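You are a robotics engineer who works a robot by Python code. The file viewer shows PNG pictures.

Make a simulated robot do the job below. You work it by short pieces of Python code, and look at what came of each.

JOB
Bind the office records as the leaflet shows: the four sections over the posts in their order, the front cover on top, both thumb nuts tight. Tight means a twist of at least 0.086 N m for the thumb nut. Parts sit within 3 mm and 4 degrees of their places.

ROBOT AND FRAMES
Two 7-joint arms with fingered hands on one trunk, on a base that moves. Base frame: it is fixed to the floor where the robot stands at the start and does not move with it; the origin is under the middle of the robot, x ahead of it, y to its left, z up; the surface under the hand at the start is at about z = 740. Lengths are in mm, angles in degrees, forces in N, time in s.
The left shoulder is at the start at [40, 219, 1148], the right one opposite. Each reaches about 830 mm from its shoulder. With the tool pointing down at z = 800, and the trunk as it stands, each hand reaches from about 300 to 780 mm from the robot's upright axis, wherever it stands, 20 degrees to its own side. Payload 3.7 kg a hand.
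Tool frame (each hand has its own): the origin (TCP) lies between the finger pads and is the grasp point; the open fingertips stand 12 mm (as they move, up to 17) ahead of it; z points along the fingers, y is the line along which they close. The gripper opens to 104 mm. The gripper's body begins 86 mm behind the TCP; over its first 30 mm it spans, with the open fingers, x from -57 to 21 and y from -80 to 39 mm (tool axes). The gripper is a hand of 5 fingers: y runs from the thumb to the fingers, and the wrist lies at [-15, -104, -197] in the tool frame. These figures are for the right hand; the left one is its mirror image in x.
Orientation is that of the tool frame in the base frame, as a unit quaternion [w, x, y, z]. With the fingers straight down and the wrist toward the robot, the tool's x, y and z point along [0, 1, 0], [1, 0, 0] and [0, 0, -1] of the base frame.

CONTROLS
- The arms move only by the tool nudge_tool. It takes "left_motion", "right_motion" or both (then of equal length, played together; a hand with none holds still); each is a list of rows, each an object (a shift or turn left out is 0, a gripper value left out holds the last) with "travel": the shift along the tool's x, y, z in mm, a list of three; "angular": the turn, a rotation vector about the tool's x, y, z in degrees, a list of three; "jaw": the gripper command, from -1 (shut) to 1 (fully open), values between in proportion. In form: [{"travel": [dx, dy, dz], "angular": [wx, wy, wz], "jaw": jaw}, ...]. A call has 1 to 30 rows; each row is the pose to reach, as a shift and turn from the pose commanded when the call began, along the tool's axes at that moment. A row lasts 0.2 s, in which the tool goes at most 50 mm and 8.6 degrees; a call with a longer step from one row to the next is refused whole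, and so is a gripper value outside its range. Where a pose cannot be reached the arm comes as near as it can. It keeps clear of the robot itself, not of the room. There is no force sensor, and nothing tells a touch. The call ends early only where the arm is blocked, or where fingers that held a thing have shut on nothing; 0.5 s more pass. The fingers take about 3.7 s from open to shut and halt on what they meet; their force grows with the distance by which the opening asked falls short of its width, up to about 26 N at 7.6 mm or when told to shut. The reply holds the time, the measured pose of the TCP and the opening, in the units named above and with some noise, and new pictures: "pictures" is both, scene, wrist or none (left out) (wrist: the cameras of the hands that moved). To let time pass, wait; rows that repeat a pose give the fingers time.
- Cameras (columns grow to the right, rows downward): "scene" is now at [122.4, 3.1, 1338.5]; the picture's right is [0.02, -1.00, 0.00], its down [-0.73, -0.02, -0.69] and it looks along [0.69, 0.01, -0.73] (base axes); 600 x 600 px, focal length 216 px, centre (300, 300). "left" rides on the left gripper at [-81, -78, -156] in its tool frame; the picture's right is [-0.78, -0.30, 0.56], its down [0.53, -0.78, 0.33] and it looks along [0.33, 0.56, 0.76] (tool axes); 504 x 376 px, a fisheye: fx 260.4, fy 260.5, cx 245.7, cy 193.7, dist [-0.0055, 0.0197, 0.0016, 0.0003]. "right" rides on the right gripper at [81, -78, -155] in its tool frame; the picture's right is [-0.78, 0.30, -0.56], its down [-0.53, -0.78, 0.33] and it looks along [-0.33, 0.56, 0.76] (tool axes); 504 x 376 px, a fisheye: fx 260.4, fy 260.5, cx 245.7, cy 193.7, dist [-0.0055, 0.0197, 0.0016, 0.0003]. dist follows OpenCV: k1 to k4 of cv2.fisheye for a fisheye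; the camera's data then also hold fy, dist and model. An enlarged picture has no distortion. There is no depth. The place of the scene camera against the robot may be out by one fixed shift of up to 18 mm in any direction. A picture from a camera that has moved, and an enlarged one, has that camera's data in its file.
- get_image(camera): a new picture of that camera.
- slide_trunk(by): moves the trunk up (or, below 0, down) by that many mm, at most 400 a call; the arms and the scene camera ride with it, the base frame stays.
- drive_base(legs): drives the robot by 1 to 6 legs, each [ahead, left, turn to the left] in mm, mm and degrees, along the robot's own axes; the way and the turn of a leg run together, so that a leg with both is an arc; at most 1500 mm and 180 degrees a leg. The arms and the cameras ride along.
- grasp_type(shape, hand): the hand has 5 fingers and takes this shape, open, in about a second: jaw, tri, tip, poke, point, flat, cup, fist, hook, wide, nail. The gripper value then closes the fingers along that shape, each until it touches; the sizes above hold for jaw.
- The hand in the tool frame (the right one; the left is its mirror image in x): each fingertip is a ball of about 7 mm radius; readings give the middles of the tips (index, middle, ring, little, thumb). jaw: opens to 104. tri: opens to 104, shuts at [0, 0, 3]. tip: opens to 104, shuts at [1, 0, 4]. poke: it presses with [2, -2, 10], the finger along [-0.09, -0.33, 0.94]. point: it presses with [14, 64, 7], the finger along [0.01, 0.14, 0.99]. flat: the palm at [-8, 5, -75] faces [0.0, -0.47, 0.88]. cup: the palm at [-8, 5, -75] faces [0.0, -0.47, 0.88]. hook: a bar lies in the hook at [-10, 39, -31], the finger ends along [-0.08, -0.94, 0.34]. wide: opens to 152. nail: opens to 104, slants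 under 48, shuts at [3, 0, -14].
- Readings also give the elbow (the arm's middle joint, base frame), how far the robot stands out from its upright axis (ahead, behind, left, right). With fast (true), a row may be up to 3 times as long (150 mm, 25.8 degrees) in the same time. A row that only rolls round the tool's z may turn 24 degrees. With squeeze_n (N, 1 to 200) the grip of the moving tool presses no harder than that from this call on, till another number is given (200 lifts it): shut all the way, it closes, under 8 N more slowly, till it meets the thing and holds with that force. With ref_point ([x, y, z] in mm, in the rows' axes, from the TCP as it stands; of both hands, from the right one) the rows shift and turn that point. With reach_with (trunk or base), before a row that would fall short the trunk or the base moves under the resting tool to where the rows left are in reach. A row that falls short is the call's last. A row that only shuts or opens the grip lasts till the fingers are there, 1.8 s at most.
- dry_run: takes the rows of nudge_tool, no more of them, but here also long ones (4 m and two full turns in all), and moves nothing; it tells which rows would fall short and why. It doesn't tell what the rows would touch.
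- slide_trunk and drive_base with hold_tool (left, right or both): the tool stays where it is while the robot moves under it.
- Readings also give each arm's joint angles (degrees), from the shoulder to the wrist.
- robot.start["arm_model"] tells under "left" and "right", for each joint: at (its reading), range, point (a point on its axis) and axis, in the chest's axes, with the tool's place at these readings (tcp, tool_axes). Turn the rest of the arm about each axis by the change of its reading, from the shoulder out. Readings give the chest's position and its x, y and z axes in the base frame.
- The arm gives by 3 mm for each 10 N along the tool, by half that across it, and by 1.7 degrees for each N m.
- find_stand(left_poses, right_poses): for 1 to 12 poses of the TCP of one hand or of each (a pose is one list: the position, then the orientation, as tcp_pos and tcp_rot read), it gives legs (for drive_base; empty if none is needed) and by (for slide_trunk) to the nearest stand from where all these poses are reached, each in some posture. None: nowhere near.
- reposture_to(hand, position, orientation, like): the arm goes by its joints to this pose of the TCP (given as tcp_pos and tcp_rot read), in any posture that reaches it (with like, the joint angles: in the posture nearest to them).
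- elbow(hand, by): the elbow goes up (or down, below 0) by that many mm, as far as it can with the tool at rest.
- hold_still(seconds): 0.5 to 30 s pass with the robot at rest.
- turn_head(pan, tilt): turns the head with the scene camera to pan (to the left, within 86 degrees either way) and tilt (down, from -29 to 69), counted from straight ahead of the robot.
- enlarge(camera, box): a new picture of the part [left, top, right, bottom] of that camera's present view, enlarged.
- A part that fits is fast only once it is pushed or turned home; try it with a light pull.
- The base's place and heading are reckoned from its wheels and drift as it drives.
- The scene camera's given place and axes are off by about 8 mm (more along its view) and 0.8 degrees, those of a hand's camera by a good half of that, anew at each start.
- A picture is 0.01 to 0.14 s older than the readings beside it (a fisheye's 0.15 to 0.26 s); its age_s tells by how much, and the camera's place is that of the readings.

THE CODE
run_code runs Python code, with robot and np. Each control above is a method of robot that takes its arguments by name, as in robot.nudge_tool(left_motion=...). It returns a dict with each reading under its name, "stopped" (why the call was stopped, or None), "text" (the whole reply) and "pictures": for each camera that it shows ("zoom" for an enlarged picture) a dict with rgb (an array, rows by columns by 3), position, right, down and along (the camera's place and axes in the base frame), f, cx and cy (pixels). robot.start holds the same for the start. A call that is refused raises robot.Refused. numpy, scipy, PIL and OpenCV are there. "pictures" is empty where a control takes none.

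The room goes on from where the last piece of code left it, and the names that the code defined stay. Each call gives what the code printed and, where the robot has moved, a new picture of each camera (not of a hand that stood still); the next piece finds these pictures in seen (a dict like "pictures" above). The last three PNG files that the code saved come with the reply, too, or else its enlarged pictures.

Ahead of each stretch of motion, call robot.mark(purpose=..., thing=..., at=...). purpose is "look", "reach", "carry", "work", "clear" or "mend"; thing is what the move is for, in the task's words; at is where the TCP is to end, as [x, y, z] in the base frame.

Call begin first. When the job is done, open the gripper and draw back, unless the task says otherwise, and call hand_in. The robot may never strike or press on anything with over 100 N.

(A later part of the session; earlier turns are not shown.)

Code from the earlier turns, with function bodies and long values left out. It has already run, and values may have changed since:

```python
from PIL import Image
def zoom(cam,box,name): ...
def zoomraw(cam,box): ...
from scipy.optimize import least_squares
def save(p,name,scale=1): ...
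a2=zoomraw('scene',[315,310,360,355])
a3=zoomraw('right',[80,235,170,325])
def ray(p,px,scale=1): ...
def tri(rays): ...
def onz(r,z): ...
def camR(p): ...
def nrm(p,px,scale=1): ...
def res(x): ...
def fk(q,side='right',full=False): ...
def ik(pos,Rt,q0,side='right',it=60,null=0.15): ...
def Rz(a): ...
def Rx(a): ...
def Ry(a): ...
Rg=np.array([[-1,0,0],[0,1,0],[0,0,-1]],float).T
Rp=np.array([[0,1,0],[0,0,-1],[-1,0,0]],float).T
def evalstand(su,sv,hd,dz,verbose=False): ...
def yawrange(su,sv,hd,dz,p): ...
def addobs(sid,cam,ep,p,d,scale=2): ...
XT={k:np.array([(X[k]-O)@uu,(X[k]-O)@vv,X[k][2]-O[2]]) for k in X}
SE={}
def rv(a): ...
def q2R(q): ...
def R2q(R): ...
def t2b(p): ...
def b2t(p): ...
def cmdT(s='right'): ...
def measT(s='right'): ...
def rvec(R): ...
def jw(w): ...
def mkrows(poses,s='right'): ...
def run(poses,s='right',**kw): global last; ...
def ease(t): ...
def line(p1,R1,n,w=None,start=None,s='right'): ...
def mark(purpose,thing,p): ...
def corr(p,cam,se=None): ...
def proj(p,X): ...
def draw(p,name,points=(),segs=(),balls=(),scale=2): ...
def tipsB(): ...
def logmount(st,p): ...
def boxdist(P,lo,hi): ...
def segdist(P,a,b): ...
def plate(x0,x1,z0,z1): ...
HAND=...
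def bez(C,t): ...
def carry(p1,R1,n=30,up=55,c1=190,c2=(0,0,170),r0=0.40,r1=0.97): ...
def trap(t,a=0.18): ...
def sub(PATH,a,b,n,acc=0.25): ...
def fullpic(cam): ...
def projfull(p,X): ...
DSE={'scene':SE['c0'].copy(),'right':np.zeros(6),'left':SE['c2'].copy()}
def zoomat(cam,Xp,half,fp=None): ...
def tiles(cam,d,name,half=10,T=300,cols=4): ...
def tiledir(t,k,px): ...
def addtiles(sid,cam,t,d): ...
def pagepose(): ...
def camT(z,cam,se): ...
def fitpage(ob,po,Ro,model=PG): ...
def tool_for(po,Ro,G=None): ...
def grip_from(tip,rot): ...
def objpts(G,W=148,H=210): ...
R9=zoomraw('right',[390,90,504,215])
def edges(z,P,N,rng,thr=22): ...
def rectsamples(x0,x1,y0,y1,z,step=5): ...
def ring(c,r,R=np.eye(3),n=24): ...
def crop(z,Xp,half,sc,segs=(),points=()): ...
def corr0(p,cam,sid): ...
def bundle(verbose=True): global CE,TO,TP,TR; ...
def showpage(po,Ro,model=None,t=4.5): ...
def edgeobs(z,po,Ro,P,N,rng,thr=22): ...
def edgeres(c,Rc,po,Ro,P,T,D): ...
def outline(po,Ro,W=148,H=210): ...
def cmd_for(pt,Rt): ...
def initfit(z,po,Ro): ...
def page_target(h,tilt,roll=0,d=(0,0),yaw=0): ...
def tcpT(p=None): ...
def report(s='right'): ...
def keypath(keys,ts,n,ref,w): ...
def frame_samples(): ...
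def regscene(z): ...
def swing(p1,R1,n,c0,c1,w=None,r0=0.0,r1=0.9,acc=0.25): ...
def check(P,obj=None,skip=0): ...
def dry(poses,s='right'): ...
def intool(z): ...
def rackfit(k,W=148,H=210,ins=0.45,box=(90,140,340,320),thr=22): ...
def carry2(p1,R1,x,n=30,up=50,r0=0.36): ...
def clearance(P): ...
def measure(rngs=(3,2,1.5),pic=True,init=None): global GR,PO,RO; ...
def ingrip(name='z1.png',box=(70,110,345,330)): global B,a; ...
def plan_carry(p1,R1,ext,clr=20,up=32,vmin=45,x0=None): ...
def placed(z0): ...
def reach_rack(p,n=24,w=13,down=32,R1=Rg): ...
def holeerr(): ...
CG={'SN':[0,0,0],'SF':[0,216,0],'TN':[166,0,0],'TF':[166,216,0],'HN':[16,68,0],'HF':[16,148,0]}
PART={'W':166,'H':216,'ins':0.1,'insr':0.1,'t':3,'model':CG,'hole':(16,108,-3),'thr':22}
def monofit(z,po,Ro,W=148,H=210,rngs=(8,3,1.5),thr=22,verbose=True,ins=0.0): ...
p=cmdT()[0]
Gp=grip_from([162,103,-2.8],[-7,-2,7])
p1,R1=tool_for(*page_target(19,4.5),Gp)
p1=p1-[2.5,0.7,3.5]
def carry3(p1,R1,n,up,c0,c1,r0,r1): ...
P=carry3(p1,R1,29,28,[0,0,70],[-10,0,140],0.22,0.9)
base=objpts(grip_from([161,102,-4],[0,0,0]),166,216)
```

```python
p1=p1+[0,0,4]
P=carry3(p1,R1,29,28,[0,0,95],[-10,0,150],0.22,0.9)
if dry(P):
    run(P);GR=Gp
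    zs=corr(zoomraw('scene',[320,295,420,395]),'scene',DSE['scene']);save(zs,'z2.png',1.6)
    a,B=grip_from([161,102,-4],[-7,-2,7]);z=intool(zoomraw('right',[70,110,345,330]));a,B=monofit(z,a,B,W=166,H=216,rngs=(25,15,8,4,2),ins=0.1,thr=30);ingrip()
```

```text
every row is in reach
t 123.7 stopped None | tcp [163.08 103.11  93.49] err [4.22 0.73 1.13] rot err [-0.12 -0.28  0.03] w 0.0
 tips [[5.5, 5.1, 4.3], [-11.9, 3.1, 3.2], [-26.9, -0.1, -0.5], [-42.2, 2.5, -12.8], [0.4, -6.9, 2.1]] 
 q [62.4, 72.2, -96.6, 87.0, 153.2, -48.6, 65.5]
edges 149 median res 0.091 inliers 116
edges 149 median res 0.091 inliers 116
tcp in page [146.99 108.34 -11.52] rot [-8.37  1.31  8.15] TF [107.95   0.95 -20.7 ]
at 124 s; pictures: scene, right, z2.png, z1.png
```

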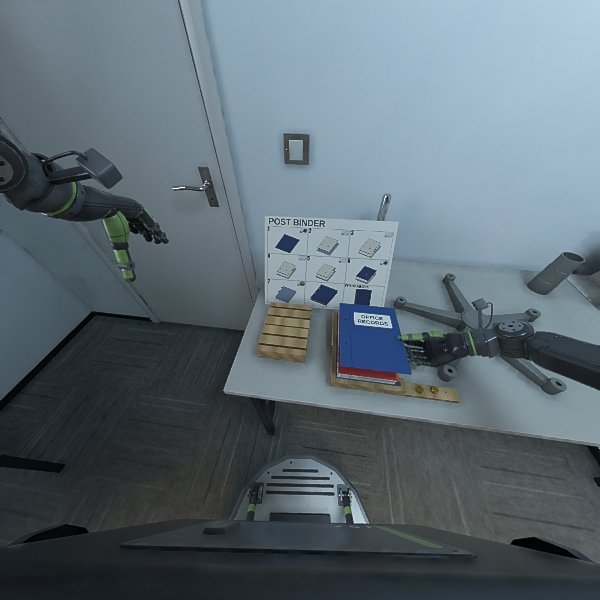

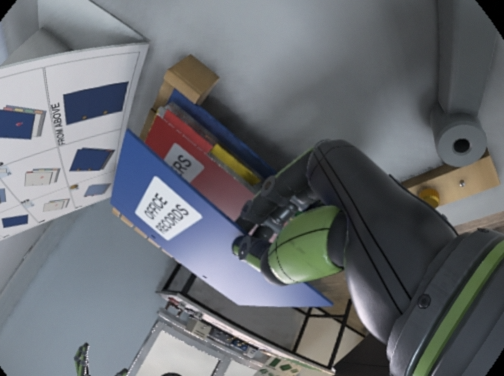

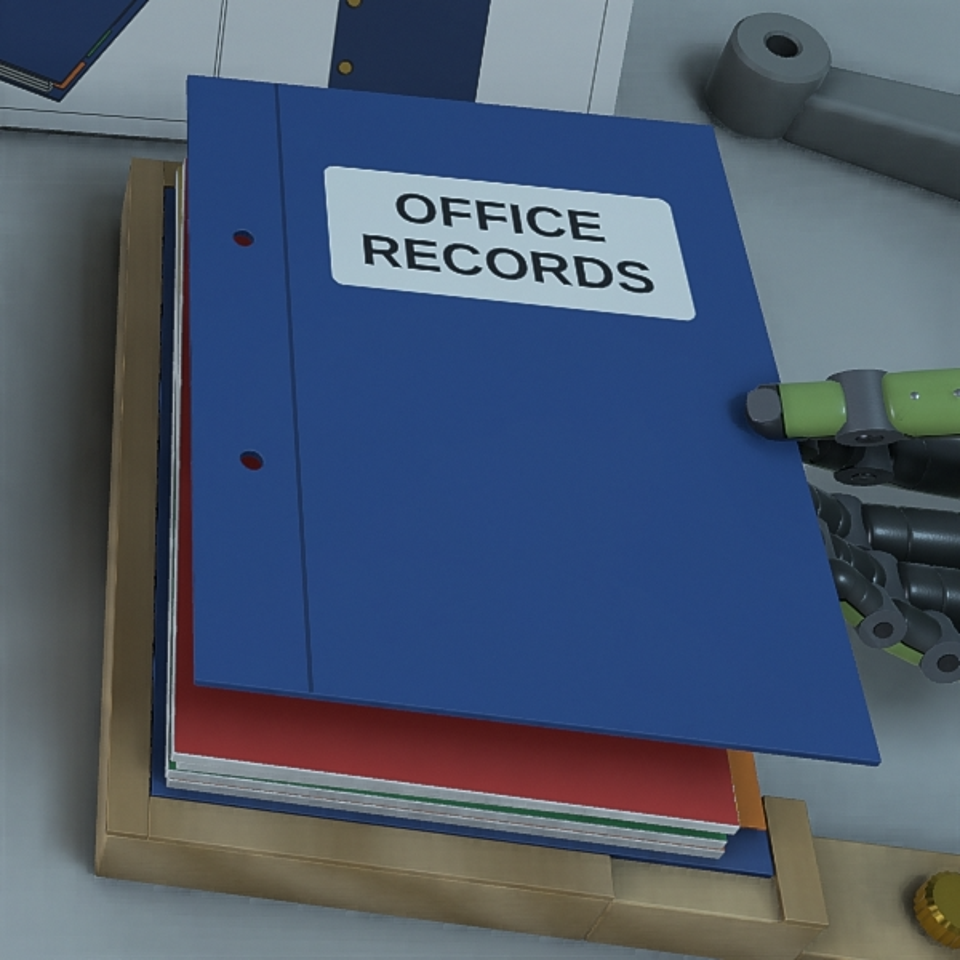

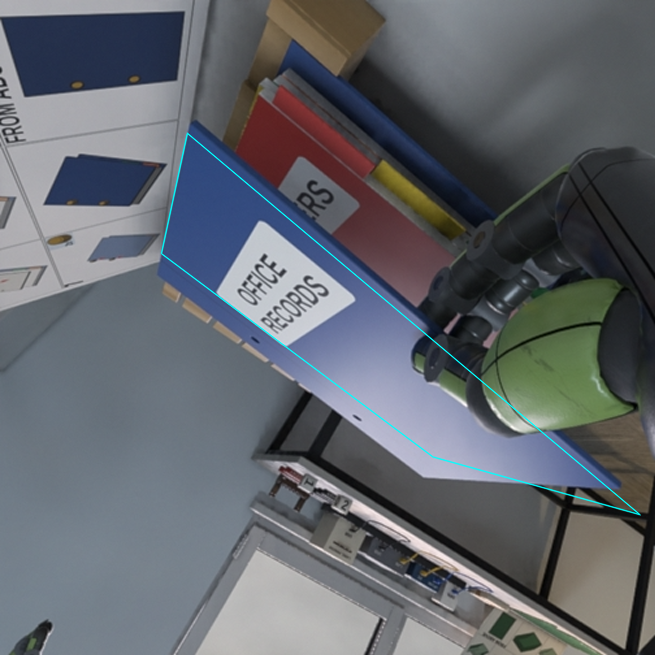

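```python
cs=(zs['position'],camR(zs))
ob=[(k,cs,nrm(zs,px,1.6)) for k,px in {'SN':(195,680),'SF':(188,75),'TN':(880,758),'TF':(713,127),'HN':(251,460),'HF':(243,238)}.items()]
po,Ro=fitpage(ob,*pagepose(),model=CG)
measure(init=(po,Ro))
def holefit():
    out=[]
    for k in 'NF':
        c=PO+RO@np.array(CG['H'+k]);z=regscene(corr(zoomraw('scene',[320,298,420,398]),'scene',DSE['scene']));zz=corr(zoomat('scene',c,20),'scene',DSE['scene']);zz['cx']+=z['shift'][0]*zz['f'];zz['cy']+=z['shift'][1]*zz['f']
        out.append(crop(zz,c,40,5,ring(c,3.25,RO)+ring(c-RO[:,2]*3,3.25,RO)))
    Image.fromarray(np.hstack(out)).save('z2.png')
holefit()
```

```text
page residuals [('SN', 0.37), ('SF', 0.19), ('TN', 0.43), ('TF', 0.35), ('HN', 0.11), ('HF', 0.2)]
frame shift px [-0.03 -0.42] spread [ 6.92 30.62]
edges 238 median res 0.038 inliers 228
holes underside - post tops [ 1.51 -0.8  37.36] [ 0.66 -0.96 32.36] rot [-3.59  0.59  0.59]
tcp [161.36 103.08  95.86] tcp in page [160.39 102.37  -2.03] rot in tool [-1.94 -2.2  10.68]
edges 228 median res 0.086 inliers 188
hand cam: tcp in page [164.39 102.14  -4.5 ] rot [-2.1  -1.8  10.11]
frame shift px [-0.02 -0.43] spread [ 6.88 29.58]
frame shift px [-0.03 -0.42] spread [ 6.82 29.44]
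at 124 s; pictures: z1.png, z2.png
```

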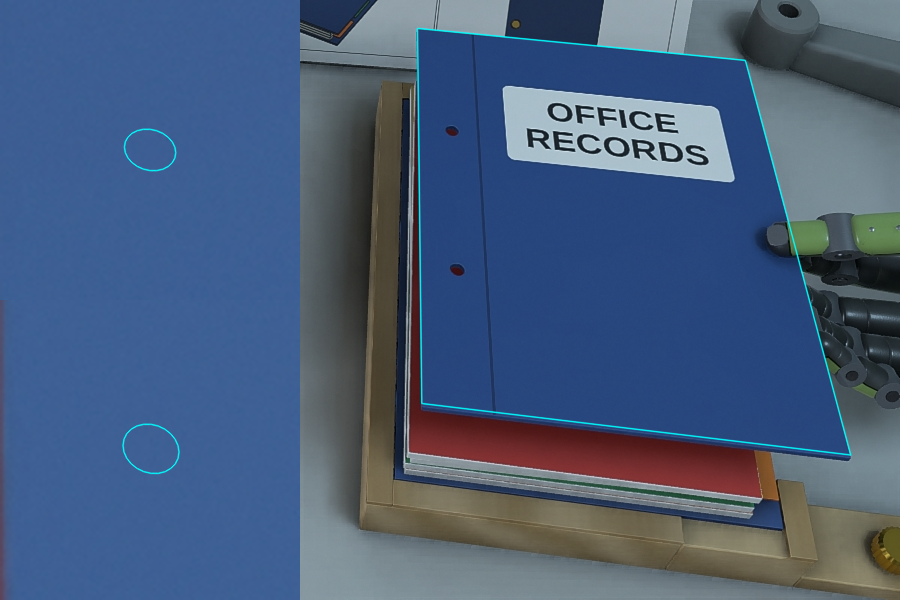

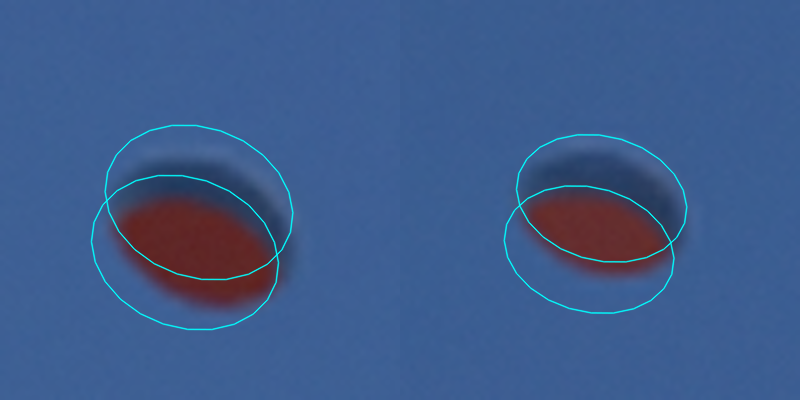

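```python
p1,R1=cmd_for(*page_target(3.5,5.0));print(p1,rvec(R1@Rp.T))
P=line(p1,R1,7)
if dry(P): run(P);measure(init=pagepose(),rngs=(6,3,2,1.5));holefit()
```

```text
[157.08 101.76  74.76] [10.77 -3.05 -1.73]
every row is in reach
t 126.2 stopped None | tcp [158.46 101.56  76.39] err [ 1.37 -0.2   1.63] rot err [ 0.   -0.05  0.38] w 0.0
 tips [[5.5, 5.1, 4.3], [-11.9, 3.1, 3.2], [-26.9, -0.1, -0.5], [-42.2, 2.5, -12.8], [0.4, -6.9, 2.1]] 
 q [59.3, 72.5, -93.6, 90.1, 145.3, -42.2, 67.9]
frame shift px [ 0.09 -0.22] spread [ 6.98 31.67]
edges 238 median res 0.056 inliers 231
holes underside - post tops [-1.52 -1.22  4.46] [-1.88 -1.22  5.15] rot [ 0.5  -5.04  0.23]
tcp [159.58 102.46  78.26] tcp in page [161.95 103.05  -3.53] rot in tool [-1.94 -2.42 10.17]
edges 232 median res 0.118 inliers 192
hand cam: tcp in page [164.95 101.62  -4.46] rot [-2.34 -2.27  9.88]
frame shift px [ 0.08 -0.22] spread [ 7.01 31.74]
frame shift px [ 0.09 -0.21] spread [ 6.97 30.63]
at 126 s; pictures: scene, right, z1.png, z2.png
```

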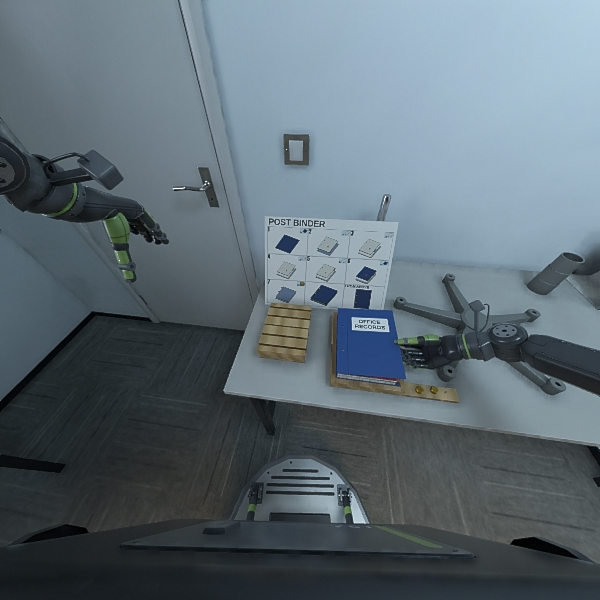

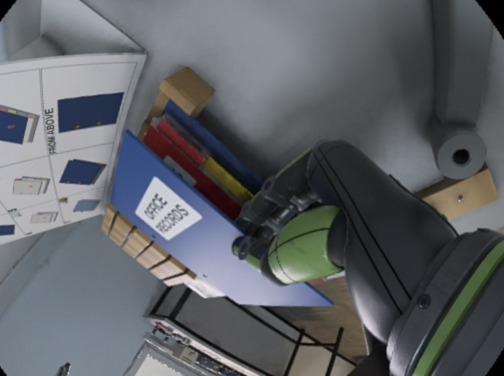

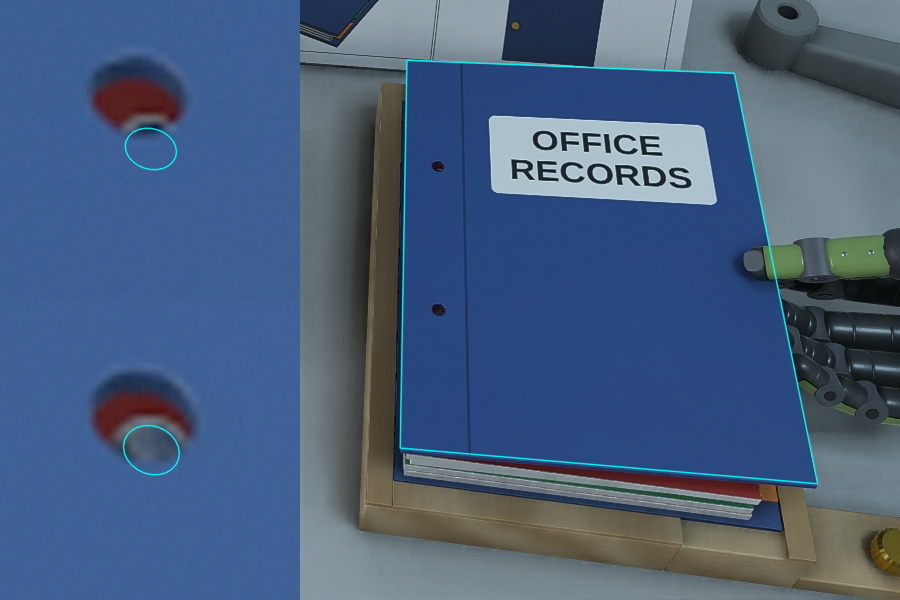

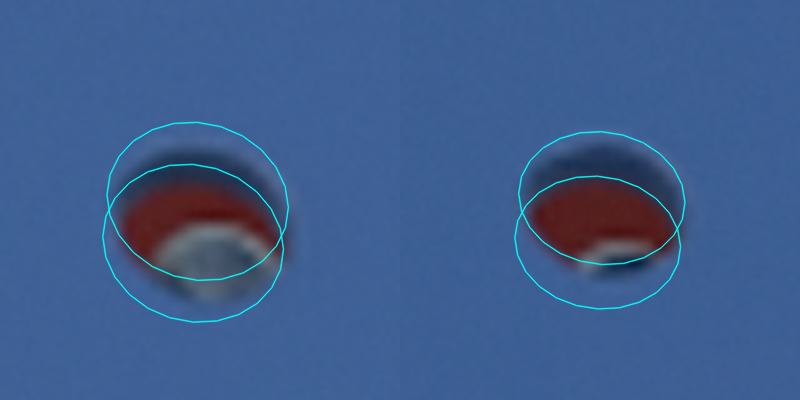

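```python
zs=regscene(corr(zoomraw('scene',[320,298,420,398]),'scene',DSE['scene']))
out=[]
for c in ([0,0,0],[166,0,0],[0,216,0],[166,216,0]):
    Xp=PO+RO@np.array(c);zz=corr(zoomat('scene',Xp,20),'scene',DSE['scene']);zz['cx']+=zs['shift'][0]*zz['f'];zz['cy']+=zs['shift'][1]*zz['f']
    sg=[]
    for dz in(0,-3):
        for d in([1,0,0],[0,1,0]):
            d=np.array(d)*np.sign(np.array([83,108,1])-c);sg.append((Xp+RO@([0,0,dz]),Xp+RO@(d*3+[0,0,dz])))
    out.append(crop(zz,Xp,45,4,sg))
Image.fromarray(np.vstack([np.hstack(out[2:]),np.hstack(out[:2])])).save('z2.png')
for thr in (15,30,45):
    pm,Rm=monofit(zs,PO,RO,W=166,H=216,rngs=(3,2,2),ins=0.1,thr=thr);showpage(pm,Rm,CG,3)
```

```text
frame shift px [ 0.08 -0.22] spread [ 7.   31.96]
edges 239 median res 0.06 inliers 225
holes underside - post tops [-1.52 -1.23  4.48] [-1.88 -1.23  5.16] rot [ 0.5  -5.04  0.23]
edges 238 median res 0.056 inliers 233
holes underside - post tops [-1.52 -1.22  4.46] [-1.87 -1.23  5.15] rot [ 0.5  -5.04  0.23]
edges 238 median res 0.056 inliers 233
holes underside - post tops [-1.52 -1.22  4.46] [-1.87 -1.23  5.15] rot [ 0.5  -5.04  0.23]
at 126 s; pictures: z2.png
```

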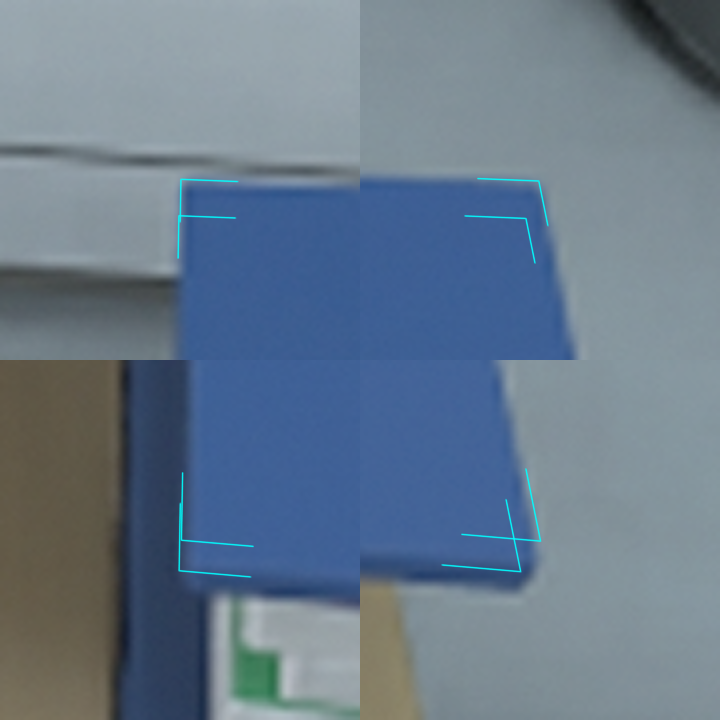

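```python
def monofit(z,po,Ro,W=148,H=210,rngs=(8,3,1.5),thr=22,verbose=True,ins=0.0):
    P,N,I=rectsamples(ins,W-ins,ins,H-ins,0,3)
    if W==166:
        c=Ro.T@(z['position']-po);vis=((c-P)*N[:,0]).sum(1)>0;P[vis,2]=-2.6
        if c[2]>300: P[I==2,2]=-0.7;P[I==0,2]=-1
    for rng in rngs:
        o=edgeobs(z,po,Ro,P,N,rng,thr)
        s=least_squares(lambda x:edgeres(z['position'],camR(z),po+x[:3],Ro@rv(x[3:]),*o),np.zeros(6),loss='cauchy',f_scale=0.15 if rng<4 else 1)
        po,Ro=po+s.x[:3],Ro@rv(s.x[3:])
    if verbose: print('edges',len(s.fun),'median res',np.median(np.abs(s.fun)).round(3),'inliers',(np.abs(s.fun)<0.4).sum())
    return po,Ro
PART['thr']=18
measure(init=(PO,RO));holefit()
```

```text
frame shift px [ 0.09 -0.21] spread [ 6.97 31.15]
edges 238 median res 0.041 inliers 228
holes underside - post tops [-1.6  -2.21  4.83] [-2.09 -2.22  5.96] rot [ 0.82 -4.91  0.32]
tcp [159.58 102.46  78.26] tcp in page [162.05 103.85  -3.79] rot in tool [-1.81 -2.48  9.85]
edges 230 median res 0.115 inliers 199
hand cam: tcp in page [164.5  101.59  -4.4 ] rot [-2.28 -2.28  9.89]
frame shift px [ 0.09 -0.22] spread [ 7.   31.61]
frame shift px [ 0.09 -0.22] spread [ 6.97 30.38]
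at 126 s; pictures: z1.png, z2.png
```

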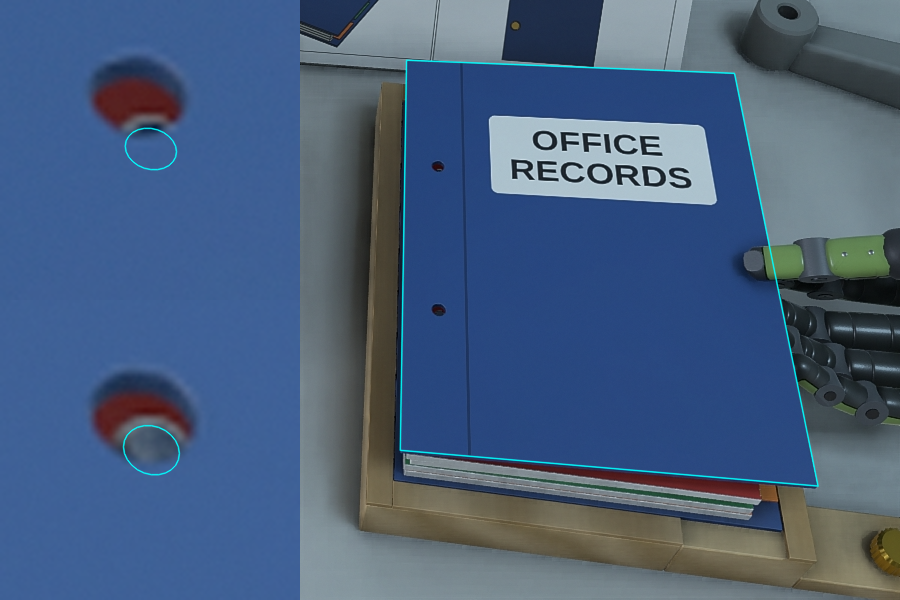

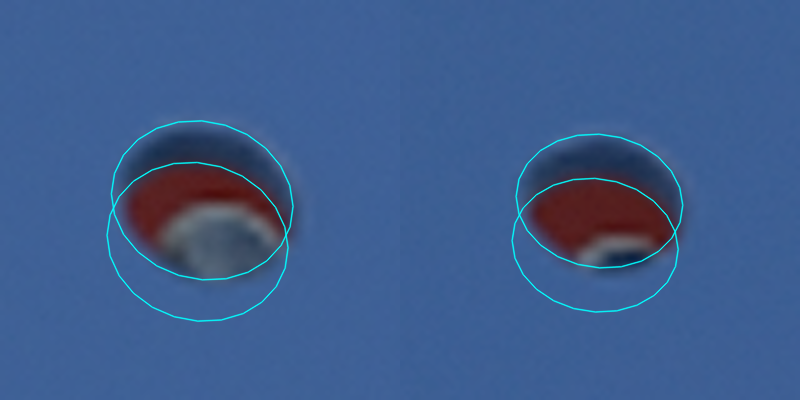

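```python
CG['HN']=[16.25,68,0];CG['HF']=[16.25,148,0];PART['hole']=(16.25,108,-3)
p1,R1=cmd_for(*page_target(0.5,6.5,0.4,d=(-0.2,-0.3),yaw=0.1));print(p1-cmdT()[0])
run(line(p1,R1,4));measure(init=pagepose(),rngs=(4,3,2,1.5))
```

```text
[ 1.    1.44 -0.87]
t 127.5 stopped None | tcp [160.76 102.15  76.29] err [ 2.67 -1.04  2.4 ] rot err [-0.09 -0.14  0.17] w 0.0
 tips [[5.5, 5.1, 4.3], [-11.9, 3.1, 3.2], [-26.9, -0.1, -0.5], [-42.2, 2.5, -12.8], [0.4, -6.9, 2.1]] 
 q [60.7, 72.7, -94.5, 90.8, 142.4, -41.7, 71.1]
frame shift px [ 0.09 -0.1 ] spread [ 6.9  28.82]
edges 238 median res 0.032 inliers 235
holes underside - post tops [ 0.57 -0.57  0.04] [ 0.19 -0.58  0.64] rot [ 0.45 -6.54  0.25]
tcp [160.59 103.89  77.4 ] tcp in page [161.48 103.81  -3.66] rot in tool [-1.83 -2.61  9.8 ]
edges 233 median res 0.066 inliers 185
hand cam: tcp in page [163.97 102.35  -4.7 ] rot [-2.15 -2.17  9.64]
at 127 s; pictures: scene, right, z1.png
```

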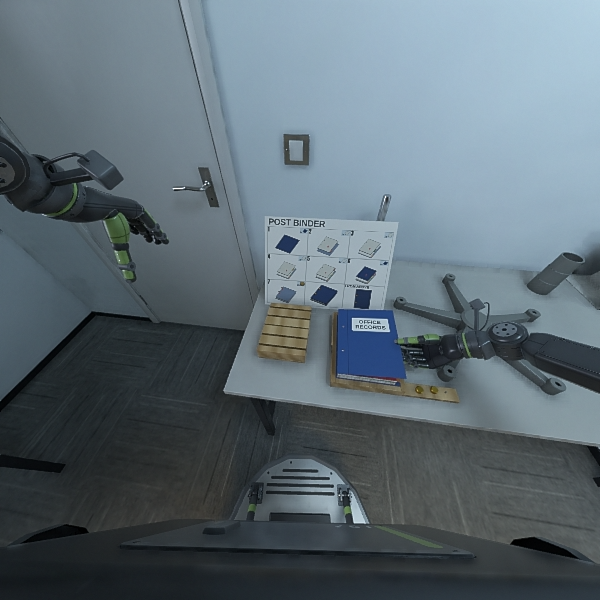

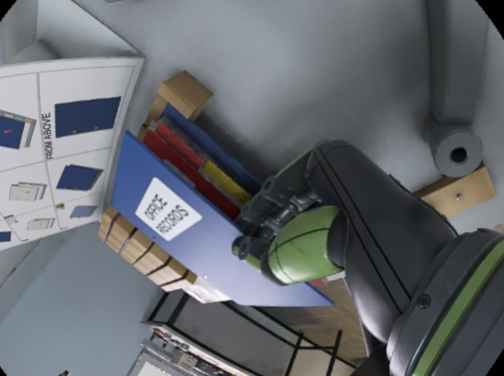

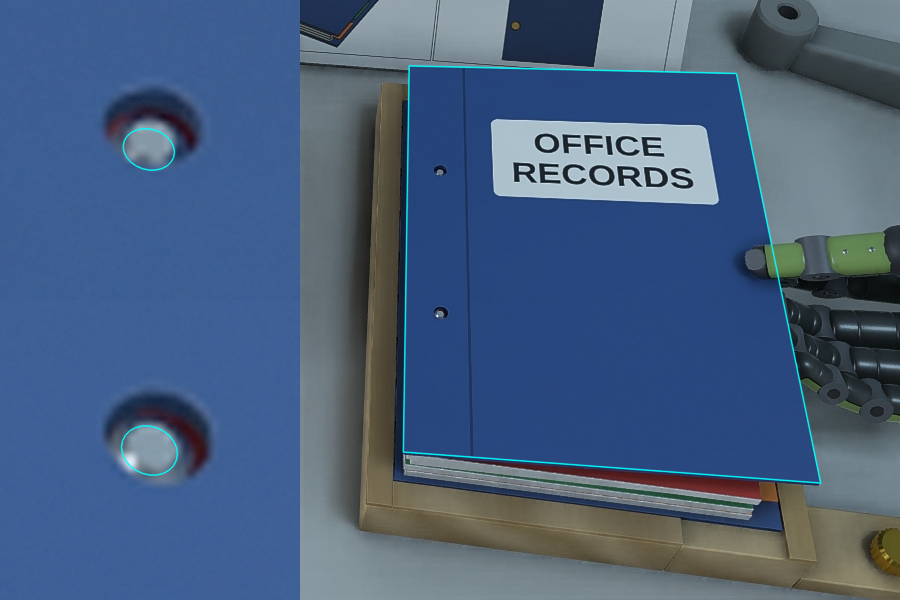

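```python
p1,R1=cmd_for(*page_target(-6,8,0.2,d=(0,-0.3),yaw=0.1));print(p1-cmdT()[0])
run(line(p1,R1,4));measure(init=pagepose(),rngs=(4,3,2,1.5))
```

```text
[-0.84 -0.05 -2.65]
t 128.4 stopped None | tcp [159.82 103.01  73.79] err [ 2.58 -0.14  2.54] rot err [ 0.31 -0.06  0.35] w 0.0
 tips [[5.5, 5.1, 4.3], [-11.9, 3.1, 3.2], [-26.9, -0.1, -0.5], [-42.2, 2.5, -12.8], [0.4, -6.9, 2.1]] 
 q [61.5, 72.7, -95.2, 91.7, 140.0, -40.8, 73.2]
frame shift px [ 0.04 -0.18] spread [ 6.75 27.6 ]
edges 238 median res 0.045 inliers 236
holes underside - post tops [-0.32 -0.53 -4.48] [-0.39 -0.53 -3.95] rot [ 0.38 -7.45  0.03]
tcp [159.75 103.84  74.75] tcp in page [161.61 104.28  -4.08] rot in tool [-1.29 -2.47  9.65]
edges 234 median res 0.088 inliers 188
hand cam: tcp in page [163.89 102.41  -4.77] rot [-2.48 -1.99  9.6 ]
at 128 s; pictures: scene, right, z1.png
```

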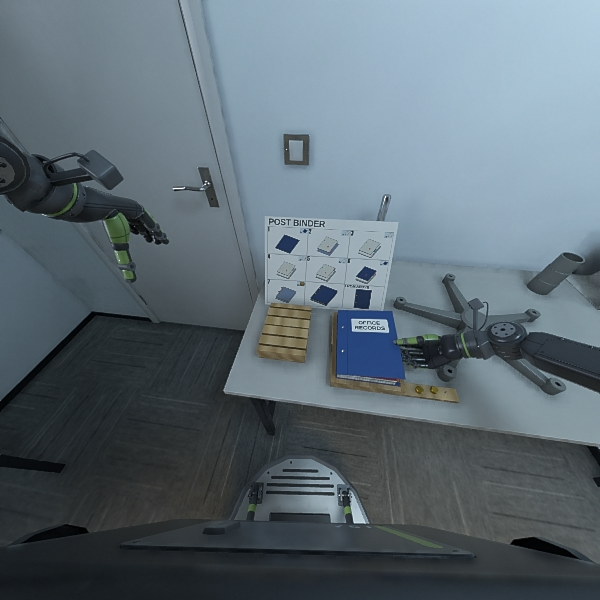

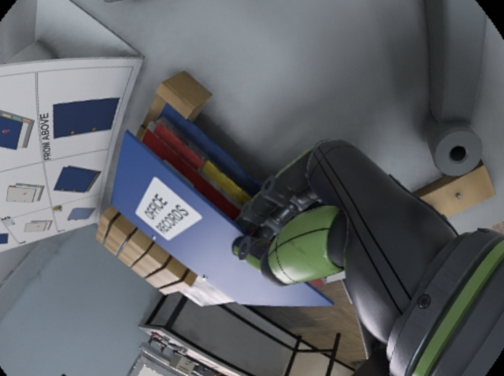

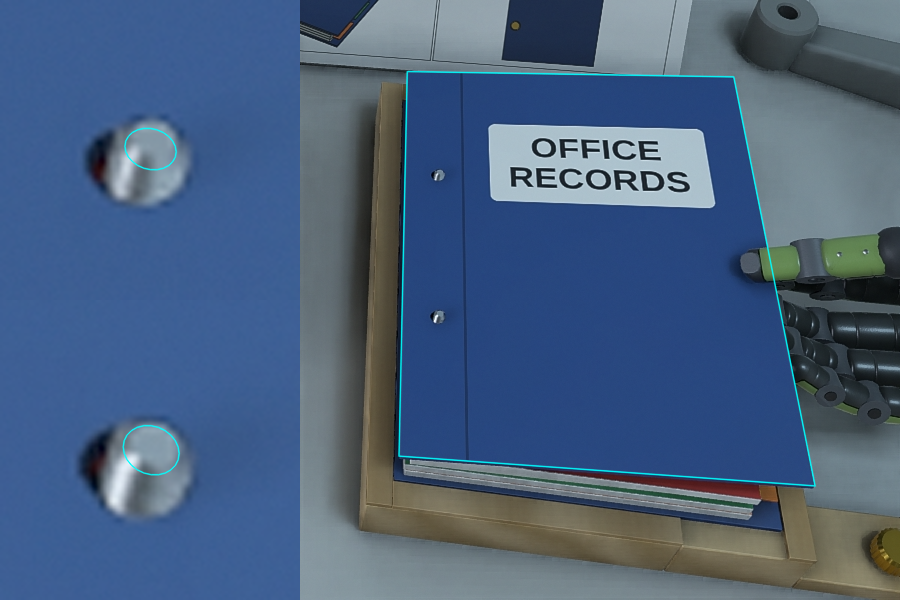

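```python
P=keypath([(157.6,105.5,60.5,9,7,-1.3),(158.8,105,60.5,15,3,-0.6),(161.5,104,59,24,0,0),(167,103,57,30,0,0),(175,102,53,32,0,0),(184,102,54,34,0,0),(187,102,59,35,0,0)],[2,4,6,8,10,12,13],13,(0,14.5,4),14)
if dry(P):
    mark('clear','front cover',P[-1][0]);run(P)
    zs=regscene(corr(zoomraw('scene',[320,298,420,398]),'scene',DSE['scene']));save(zs,'z1.png',1.3)
    po,Ro=monofit(zs,np.array([0,0,56.]),np.eye(3),W=166,H=216,rngs=(3,2,1.5),ins=0.1,thr=18);print(po);showpage(po,Ro,CG,3)
    ZP=zoomraw('right',[90,265,200,345]);save(ZP,'z2.png',1.5)
    ZN=zoomraw('scene',[405,368,450,413]);save(ZN,'z3.png',1.3)
```

```text
from [157.35 106.54  60.15  10.17  -6.13  -1.81]
every row is in reach
t 131.4 stopped None | tcp [180.79 100.75  70.79] err [ 1.33 -0.55  1.12] rot err [ 0.12 -0.09  0.04] w 12.9
 tips [[5.8, 14.0, 3.8], [-11.4, 13.7, 3.8], [-28.4, 14.9, -0.8], [-43.8, 17.4, -12.5], [0.0, -15.6, 3.4]] 
 q [81.6, 69.7, -105.2, 100.1, 99.1, -57.2, 121.1]
frame shift px [ 0.22 -0.27] spread [ 6.95 28.35]
edges 244 median res 0.037 inliers 243
[-1.54 -0.82 57.64]
holes underside - post tops [-0.97 -0.94 -6.6 ] [-0.79 -0.94 -6.63] rot [-0.03  0.01 -0.13]
at 131 s; pictures: scene, right, z1.png, z2.png, z3.png
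```

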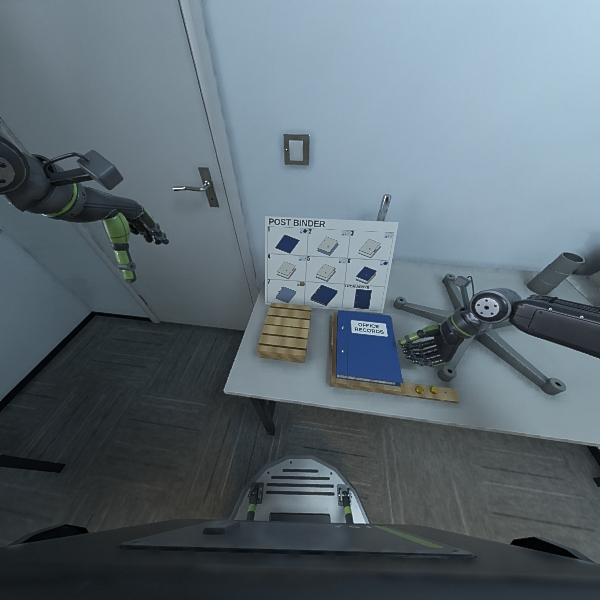

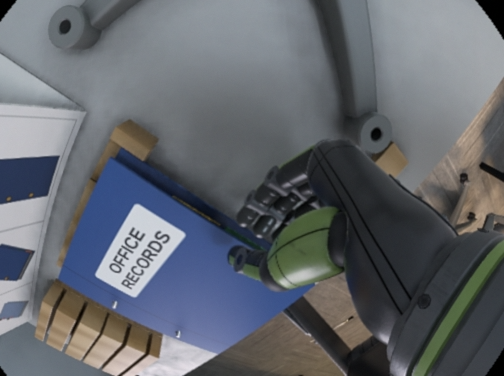

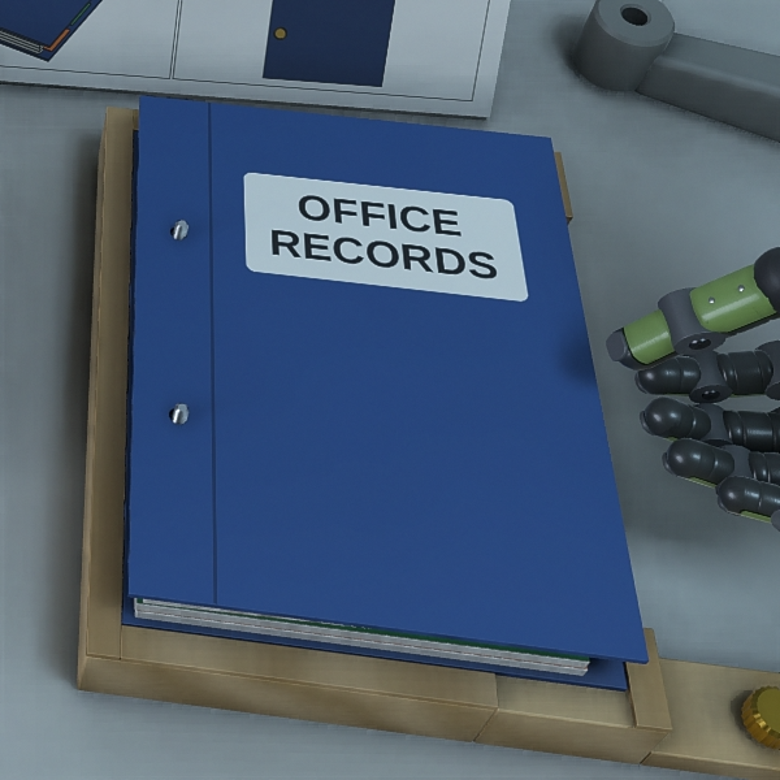

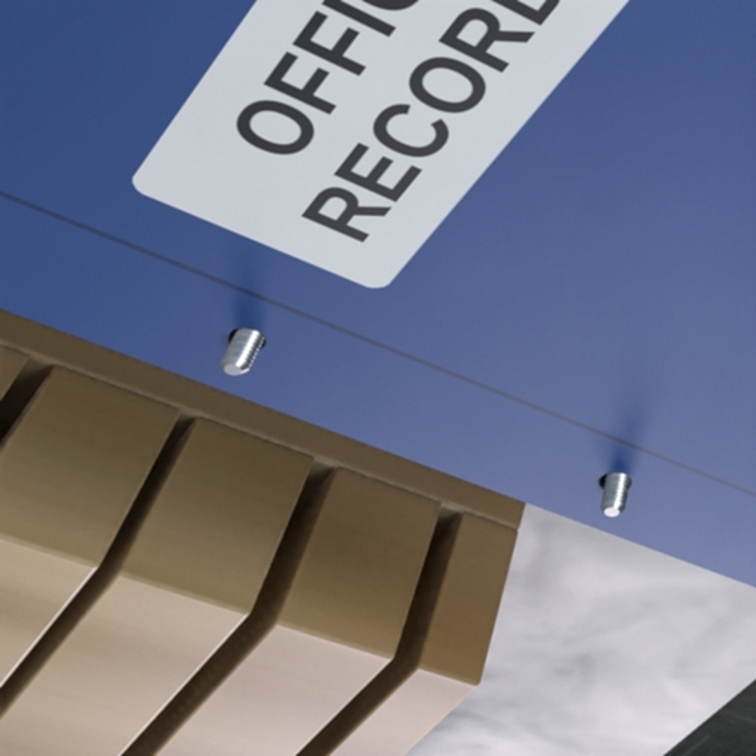

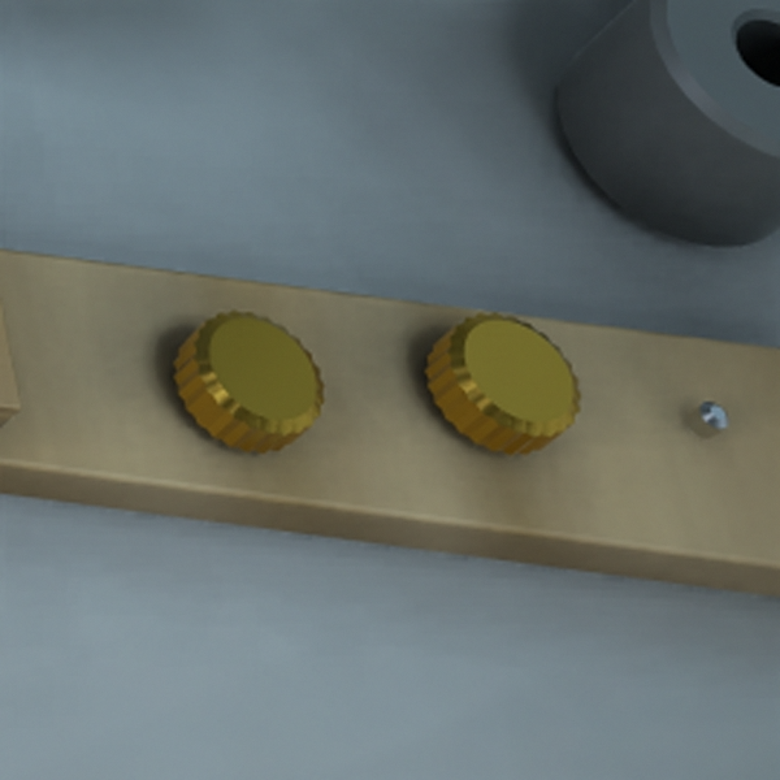

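```python
def nutrings(c,R=np.eye(3)): return ring(c,8,R)+ring(c-R[:,2]*1.5,10,R)+ring(c-R[:,2]*9,10,R)
r9=corr(R9,'right',SE['e1']);zn=corr(ZN,'scene',DSE['scene']);A2=corr0(a2,'scene','a0');A3=corr0(a3,'right','a1')
rows=[]
for k in('nut1','nut2'):
    c=XT[k];rows.append(np.hstack([crop(z,c-[0,0,4],h,360/(2*h),nutrings(c)) for z,h in((r9,60),(zn,90),(A2,60),(A3,45))]))
rows.append(np.hstack([crop(z,c-[0,0,4],h,360/(2*h)) for z,h in((r9,60),(zn,90),(A2,60),(A3,45))]))
Image.fromarray(np.vstack(rows)).save('z1.png')
print('pin1',tri([ray(r9,(135,765),2),ray(A2,(226,238)),ray(A3,(513,316),2)]),XT['pin2'])
zp=corr(ZP,'right',DSE['right'])
for nm,b,t in(('F',(247,338),(234,368)),('N',(616,483),(611,512))):
    r1=ray(zp,b,1.5);x=onz(r1,55.5);o,d=ray(zp,t,1.5);s=np.linalg.lstsq(np.c_[d,[0,0,-1]],x-o,rcond=None)[0];print(nm,x,'stands out',s[1])
```

```text
pin1 (array([229.01,   8.29,  16.3 ]), [0.052243375874743266, 0.03307591163885681, 0.07707711122538076]) [288.66   8.37  16.41]
F [ 11.38 147.1   55.5 ] stands out 6.240630867772209
N [ 9.81 65.18 55.5 ] stands out 6.148041387127922
at 131 s; pictures: z1.png
```

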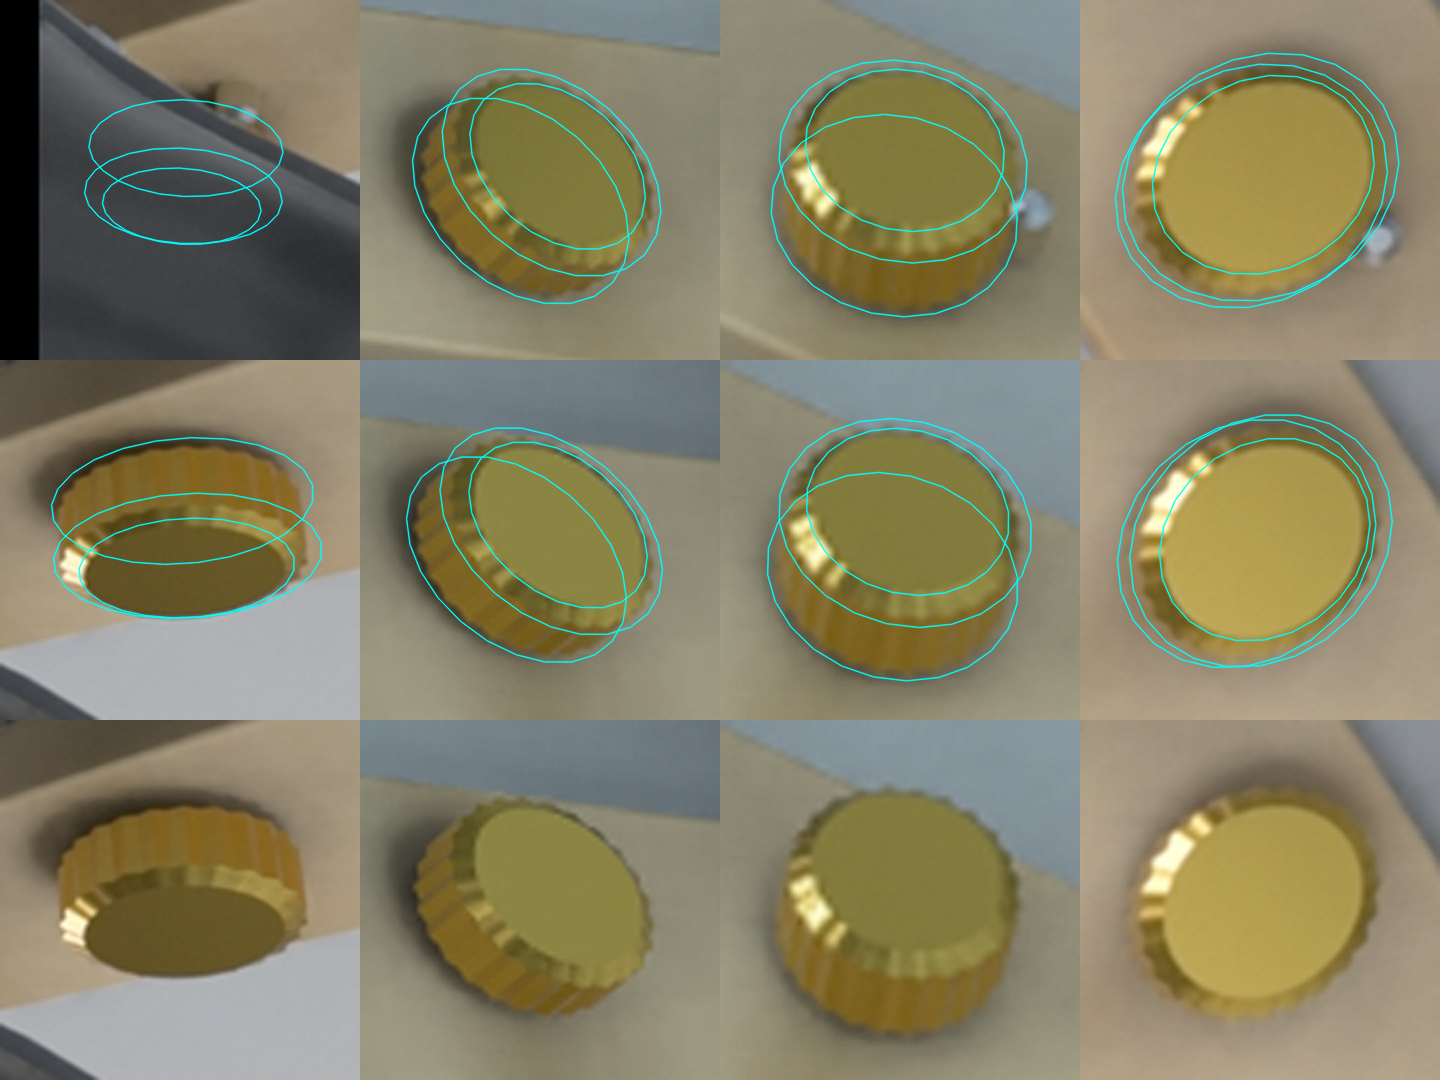

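```python
STACK=56
NC=np.array([-2.5,0.5,0.])   # the nut's top centre in the tool frame
def Rn(yaw): return Rz(yaw)@Rg
def nutcmd(c,yaw,off=(2,-0.5,1.5)): return np.array(c,float)-Rn(yaw)@NC-off
P=swing(nutcmd(XT['nut1']+[0,0,18],28),Rn(28),20,[40,0,60],[10,0,90],31,r1=0.92)
print(' '.join('%d'%boxdist(HAND@R.T+p+R@[0,6,0],[0,0,0],[166,216,56]).min() for p,R,w in P));check(P)
if dry(P):
    mark('reach','thumb nut',XT['nut1']);run(P)
    ZR=zoomraw('right',[150,165,330,345]);save(ZR,'z1.png',2)
    ZS=zoomraw('scene',[390,350,465,425]);save(ZS,'z2.png',2)
```

```text
19 21 23 25 32 40 47 52 53 53 49 43 36 28 21 18 17 16 15 15
hand tr5 tr5 tr7 tr14 tr24 tr34 tr41 tr46 tr48 tr47 tr44 tr37 tr29 tr20 tr11 tr9 tr7 tr7 tr6 tr6
max step [11.91  8.23] top 112.0
every row is in reach
t 135.7 stopped None | tcp [216.97   0.57  42.19] err [ 1.73 -1.21  2.36] rot err [-0.17 -0.19  0.24] w 28.5
 tips [[6.3, 22.5, 3.5], [-10.8, 23.1, 3.9], [-28.1, 23.3, 1.0], [-43.9, 24.4, -11.9], [-0.1, -23.0, 2.8]] 
 q [73.6, 89.2, -114.0, 130.1, 28.9, -31.0, 50.7]
at 136 s; pictures: scene, right, z1.png, z2.png
```

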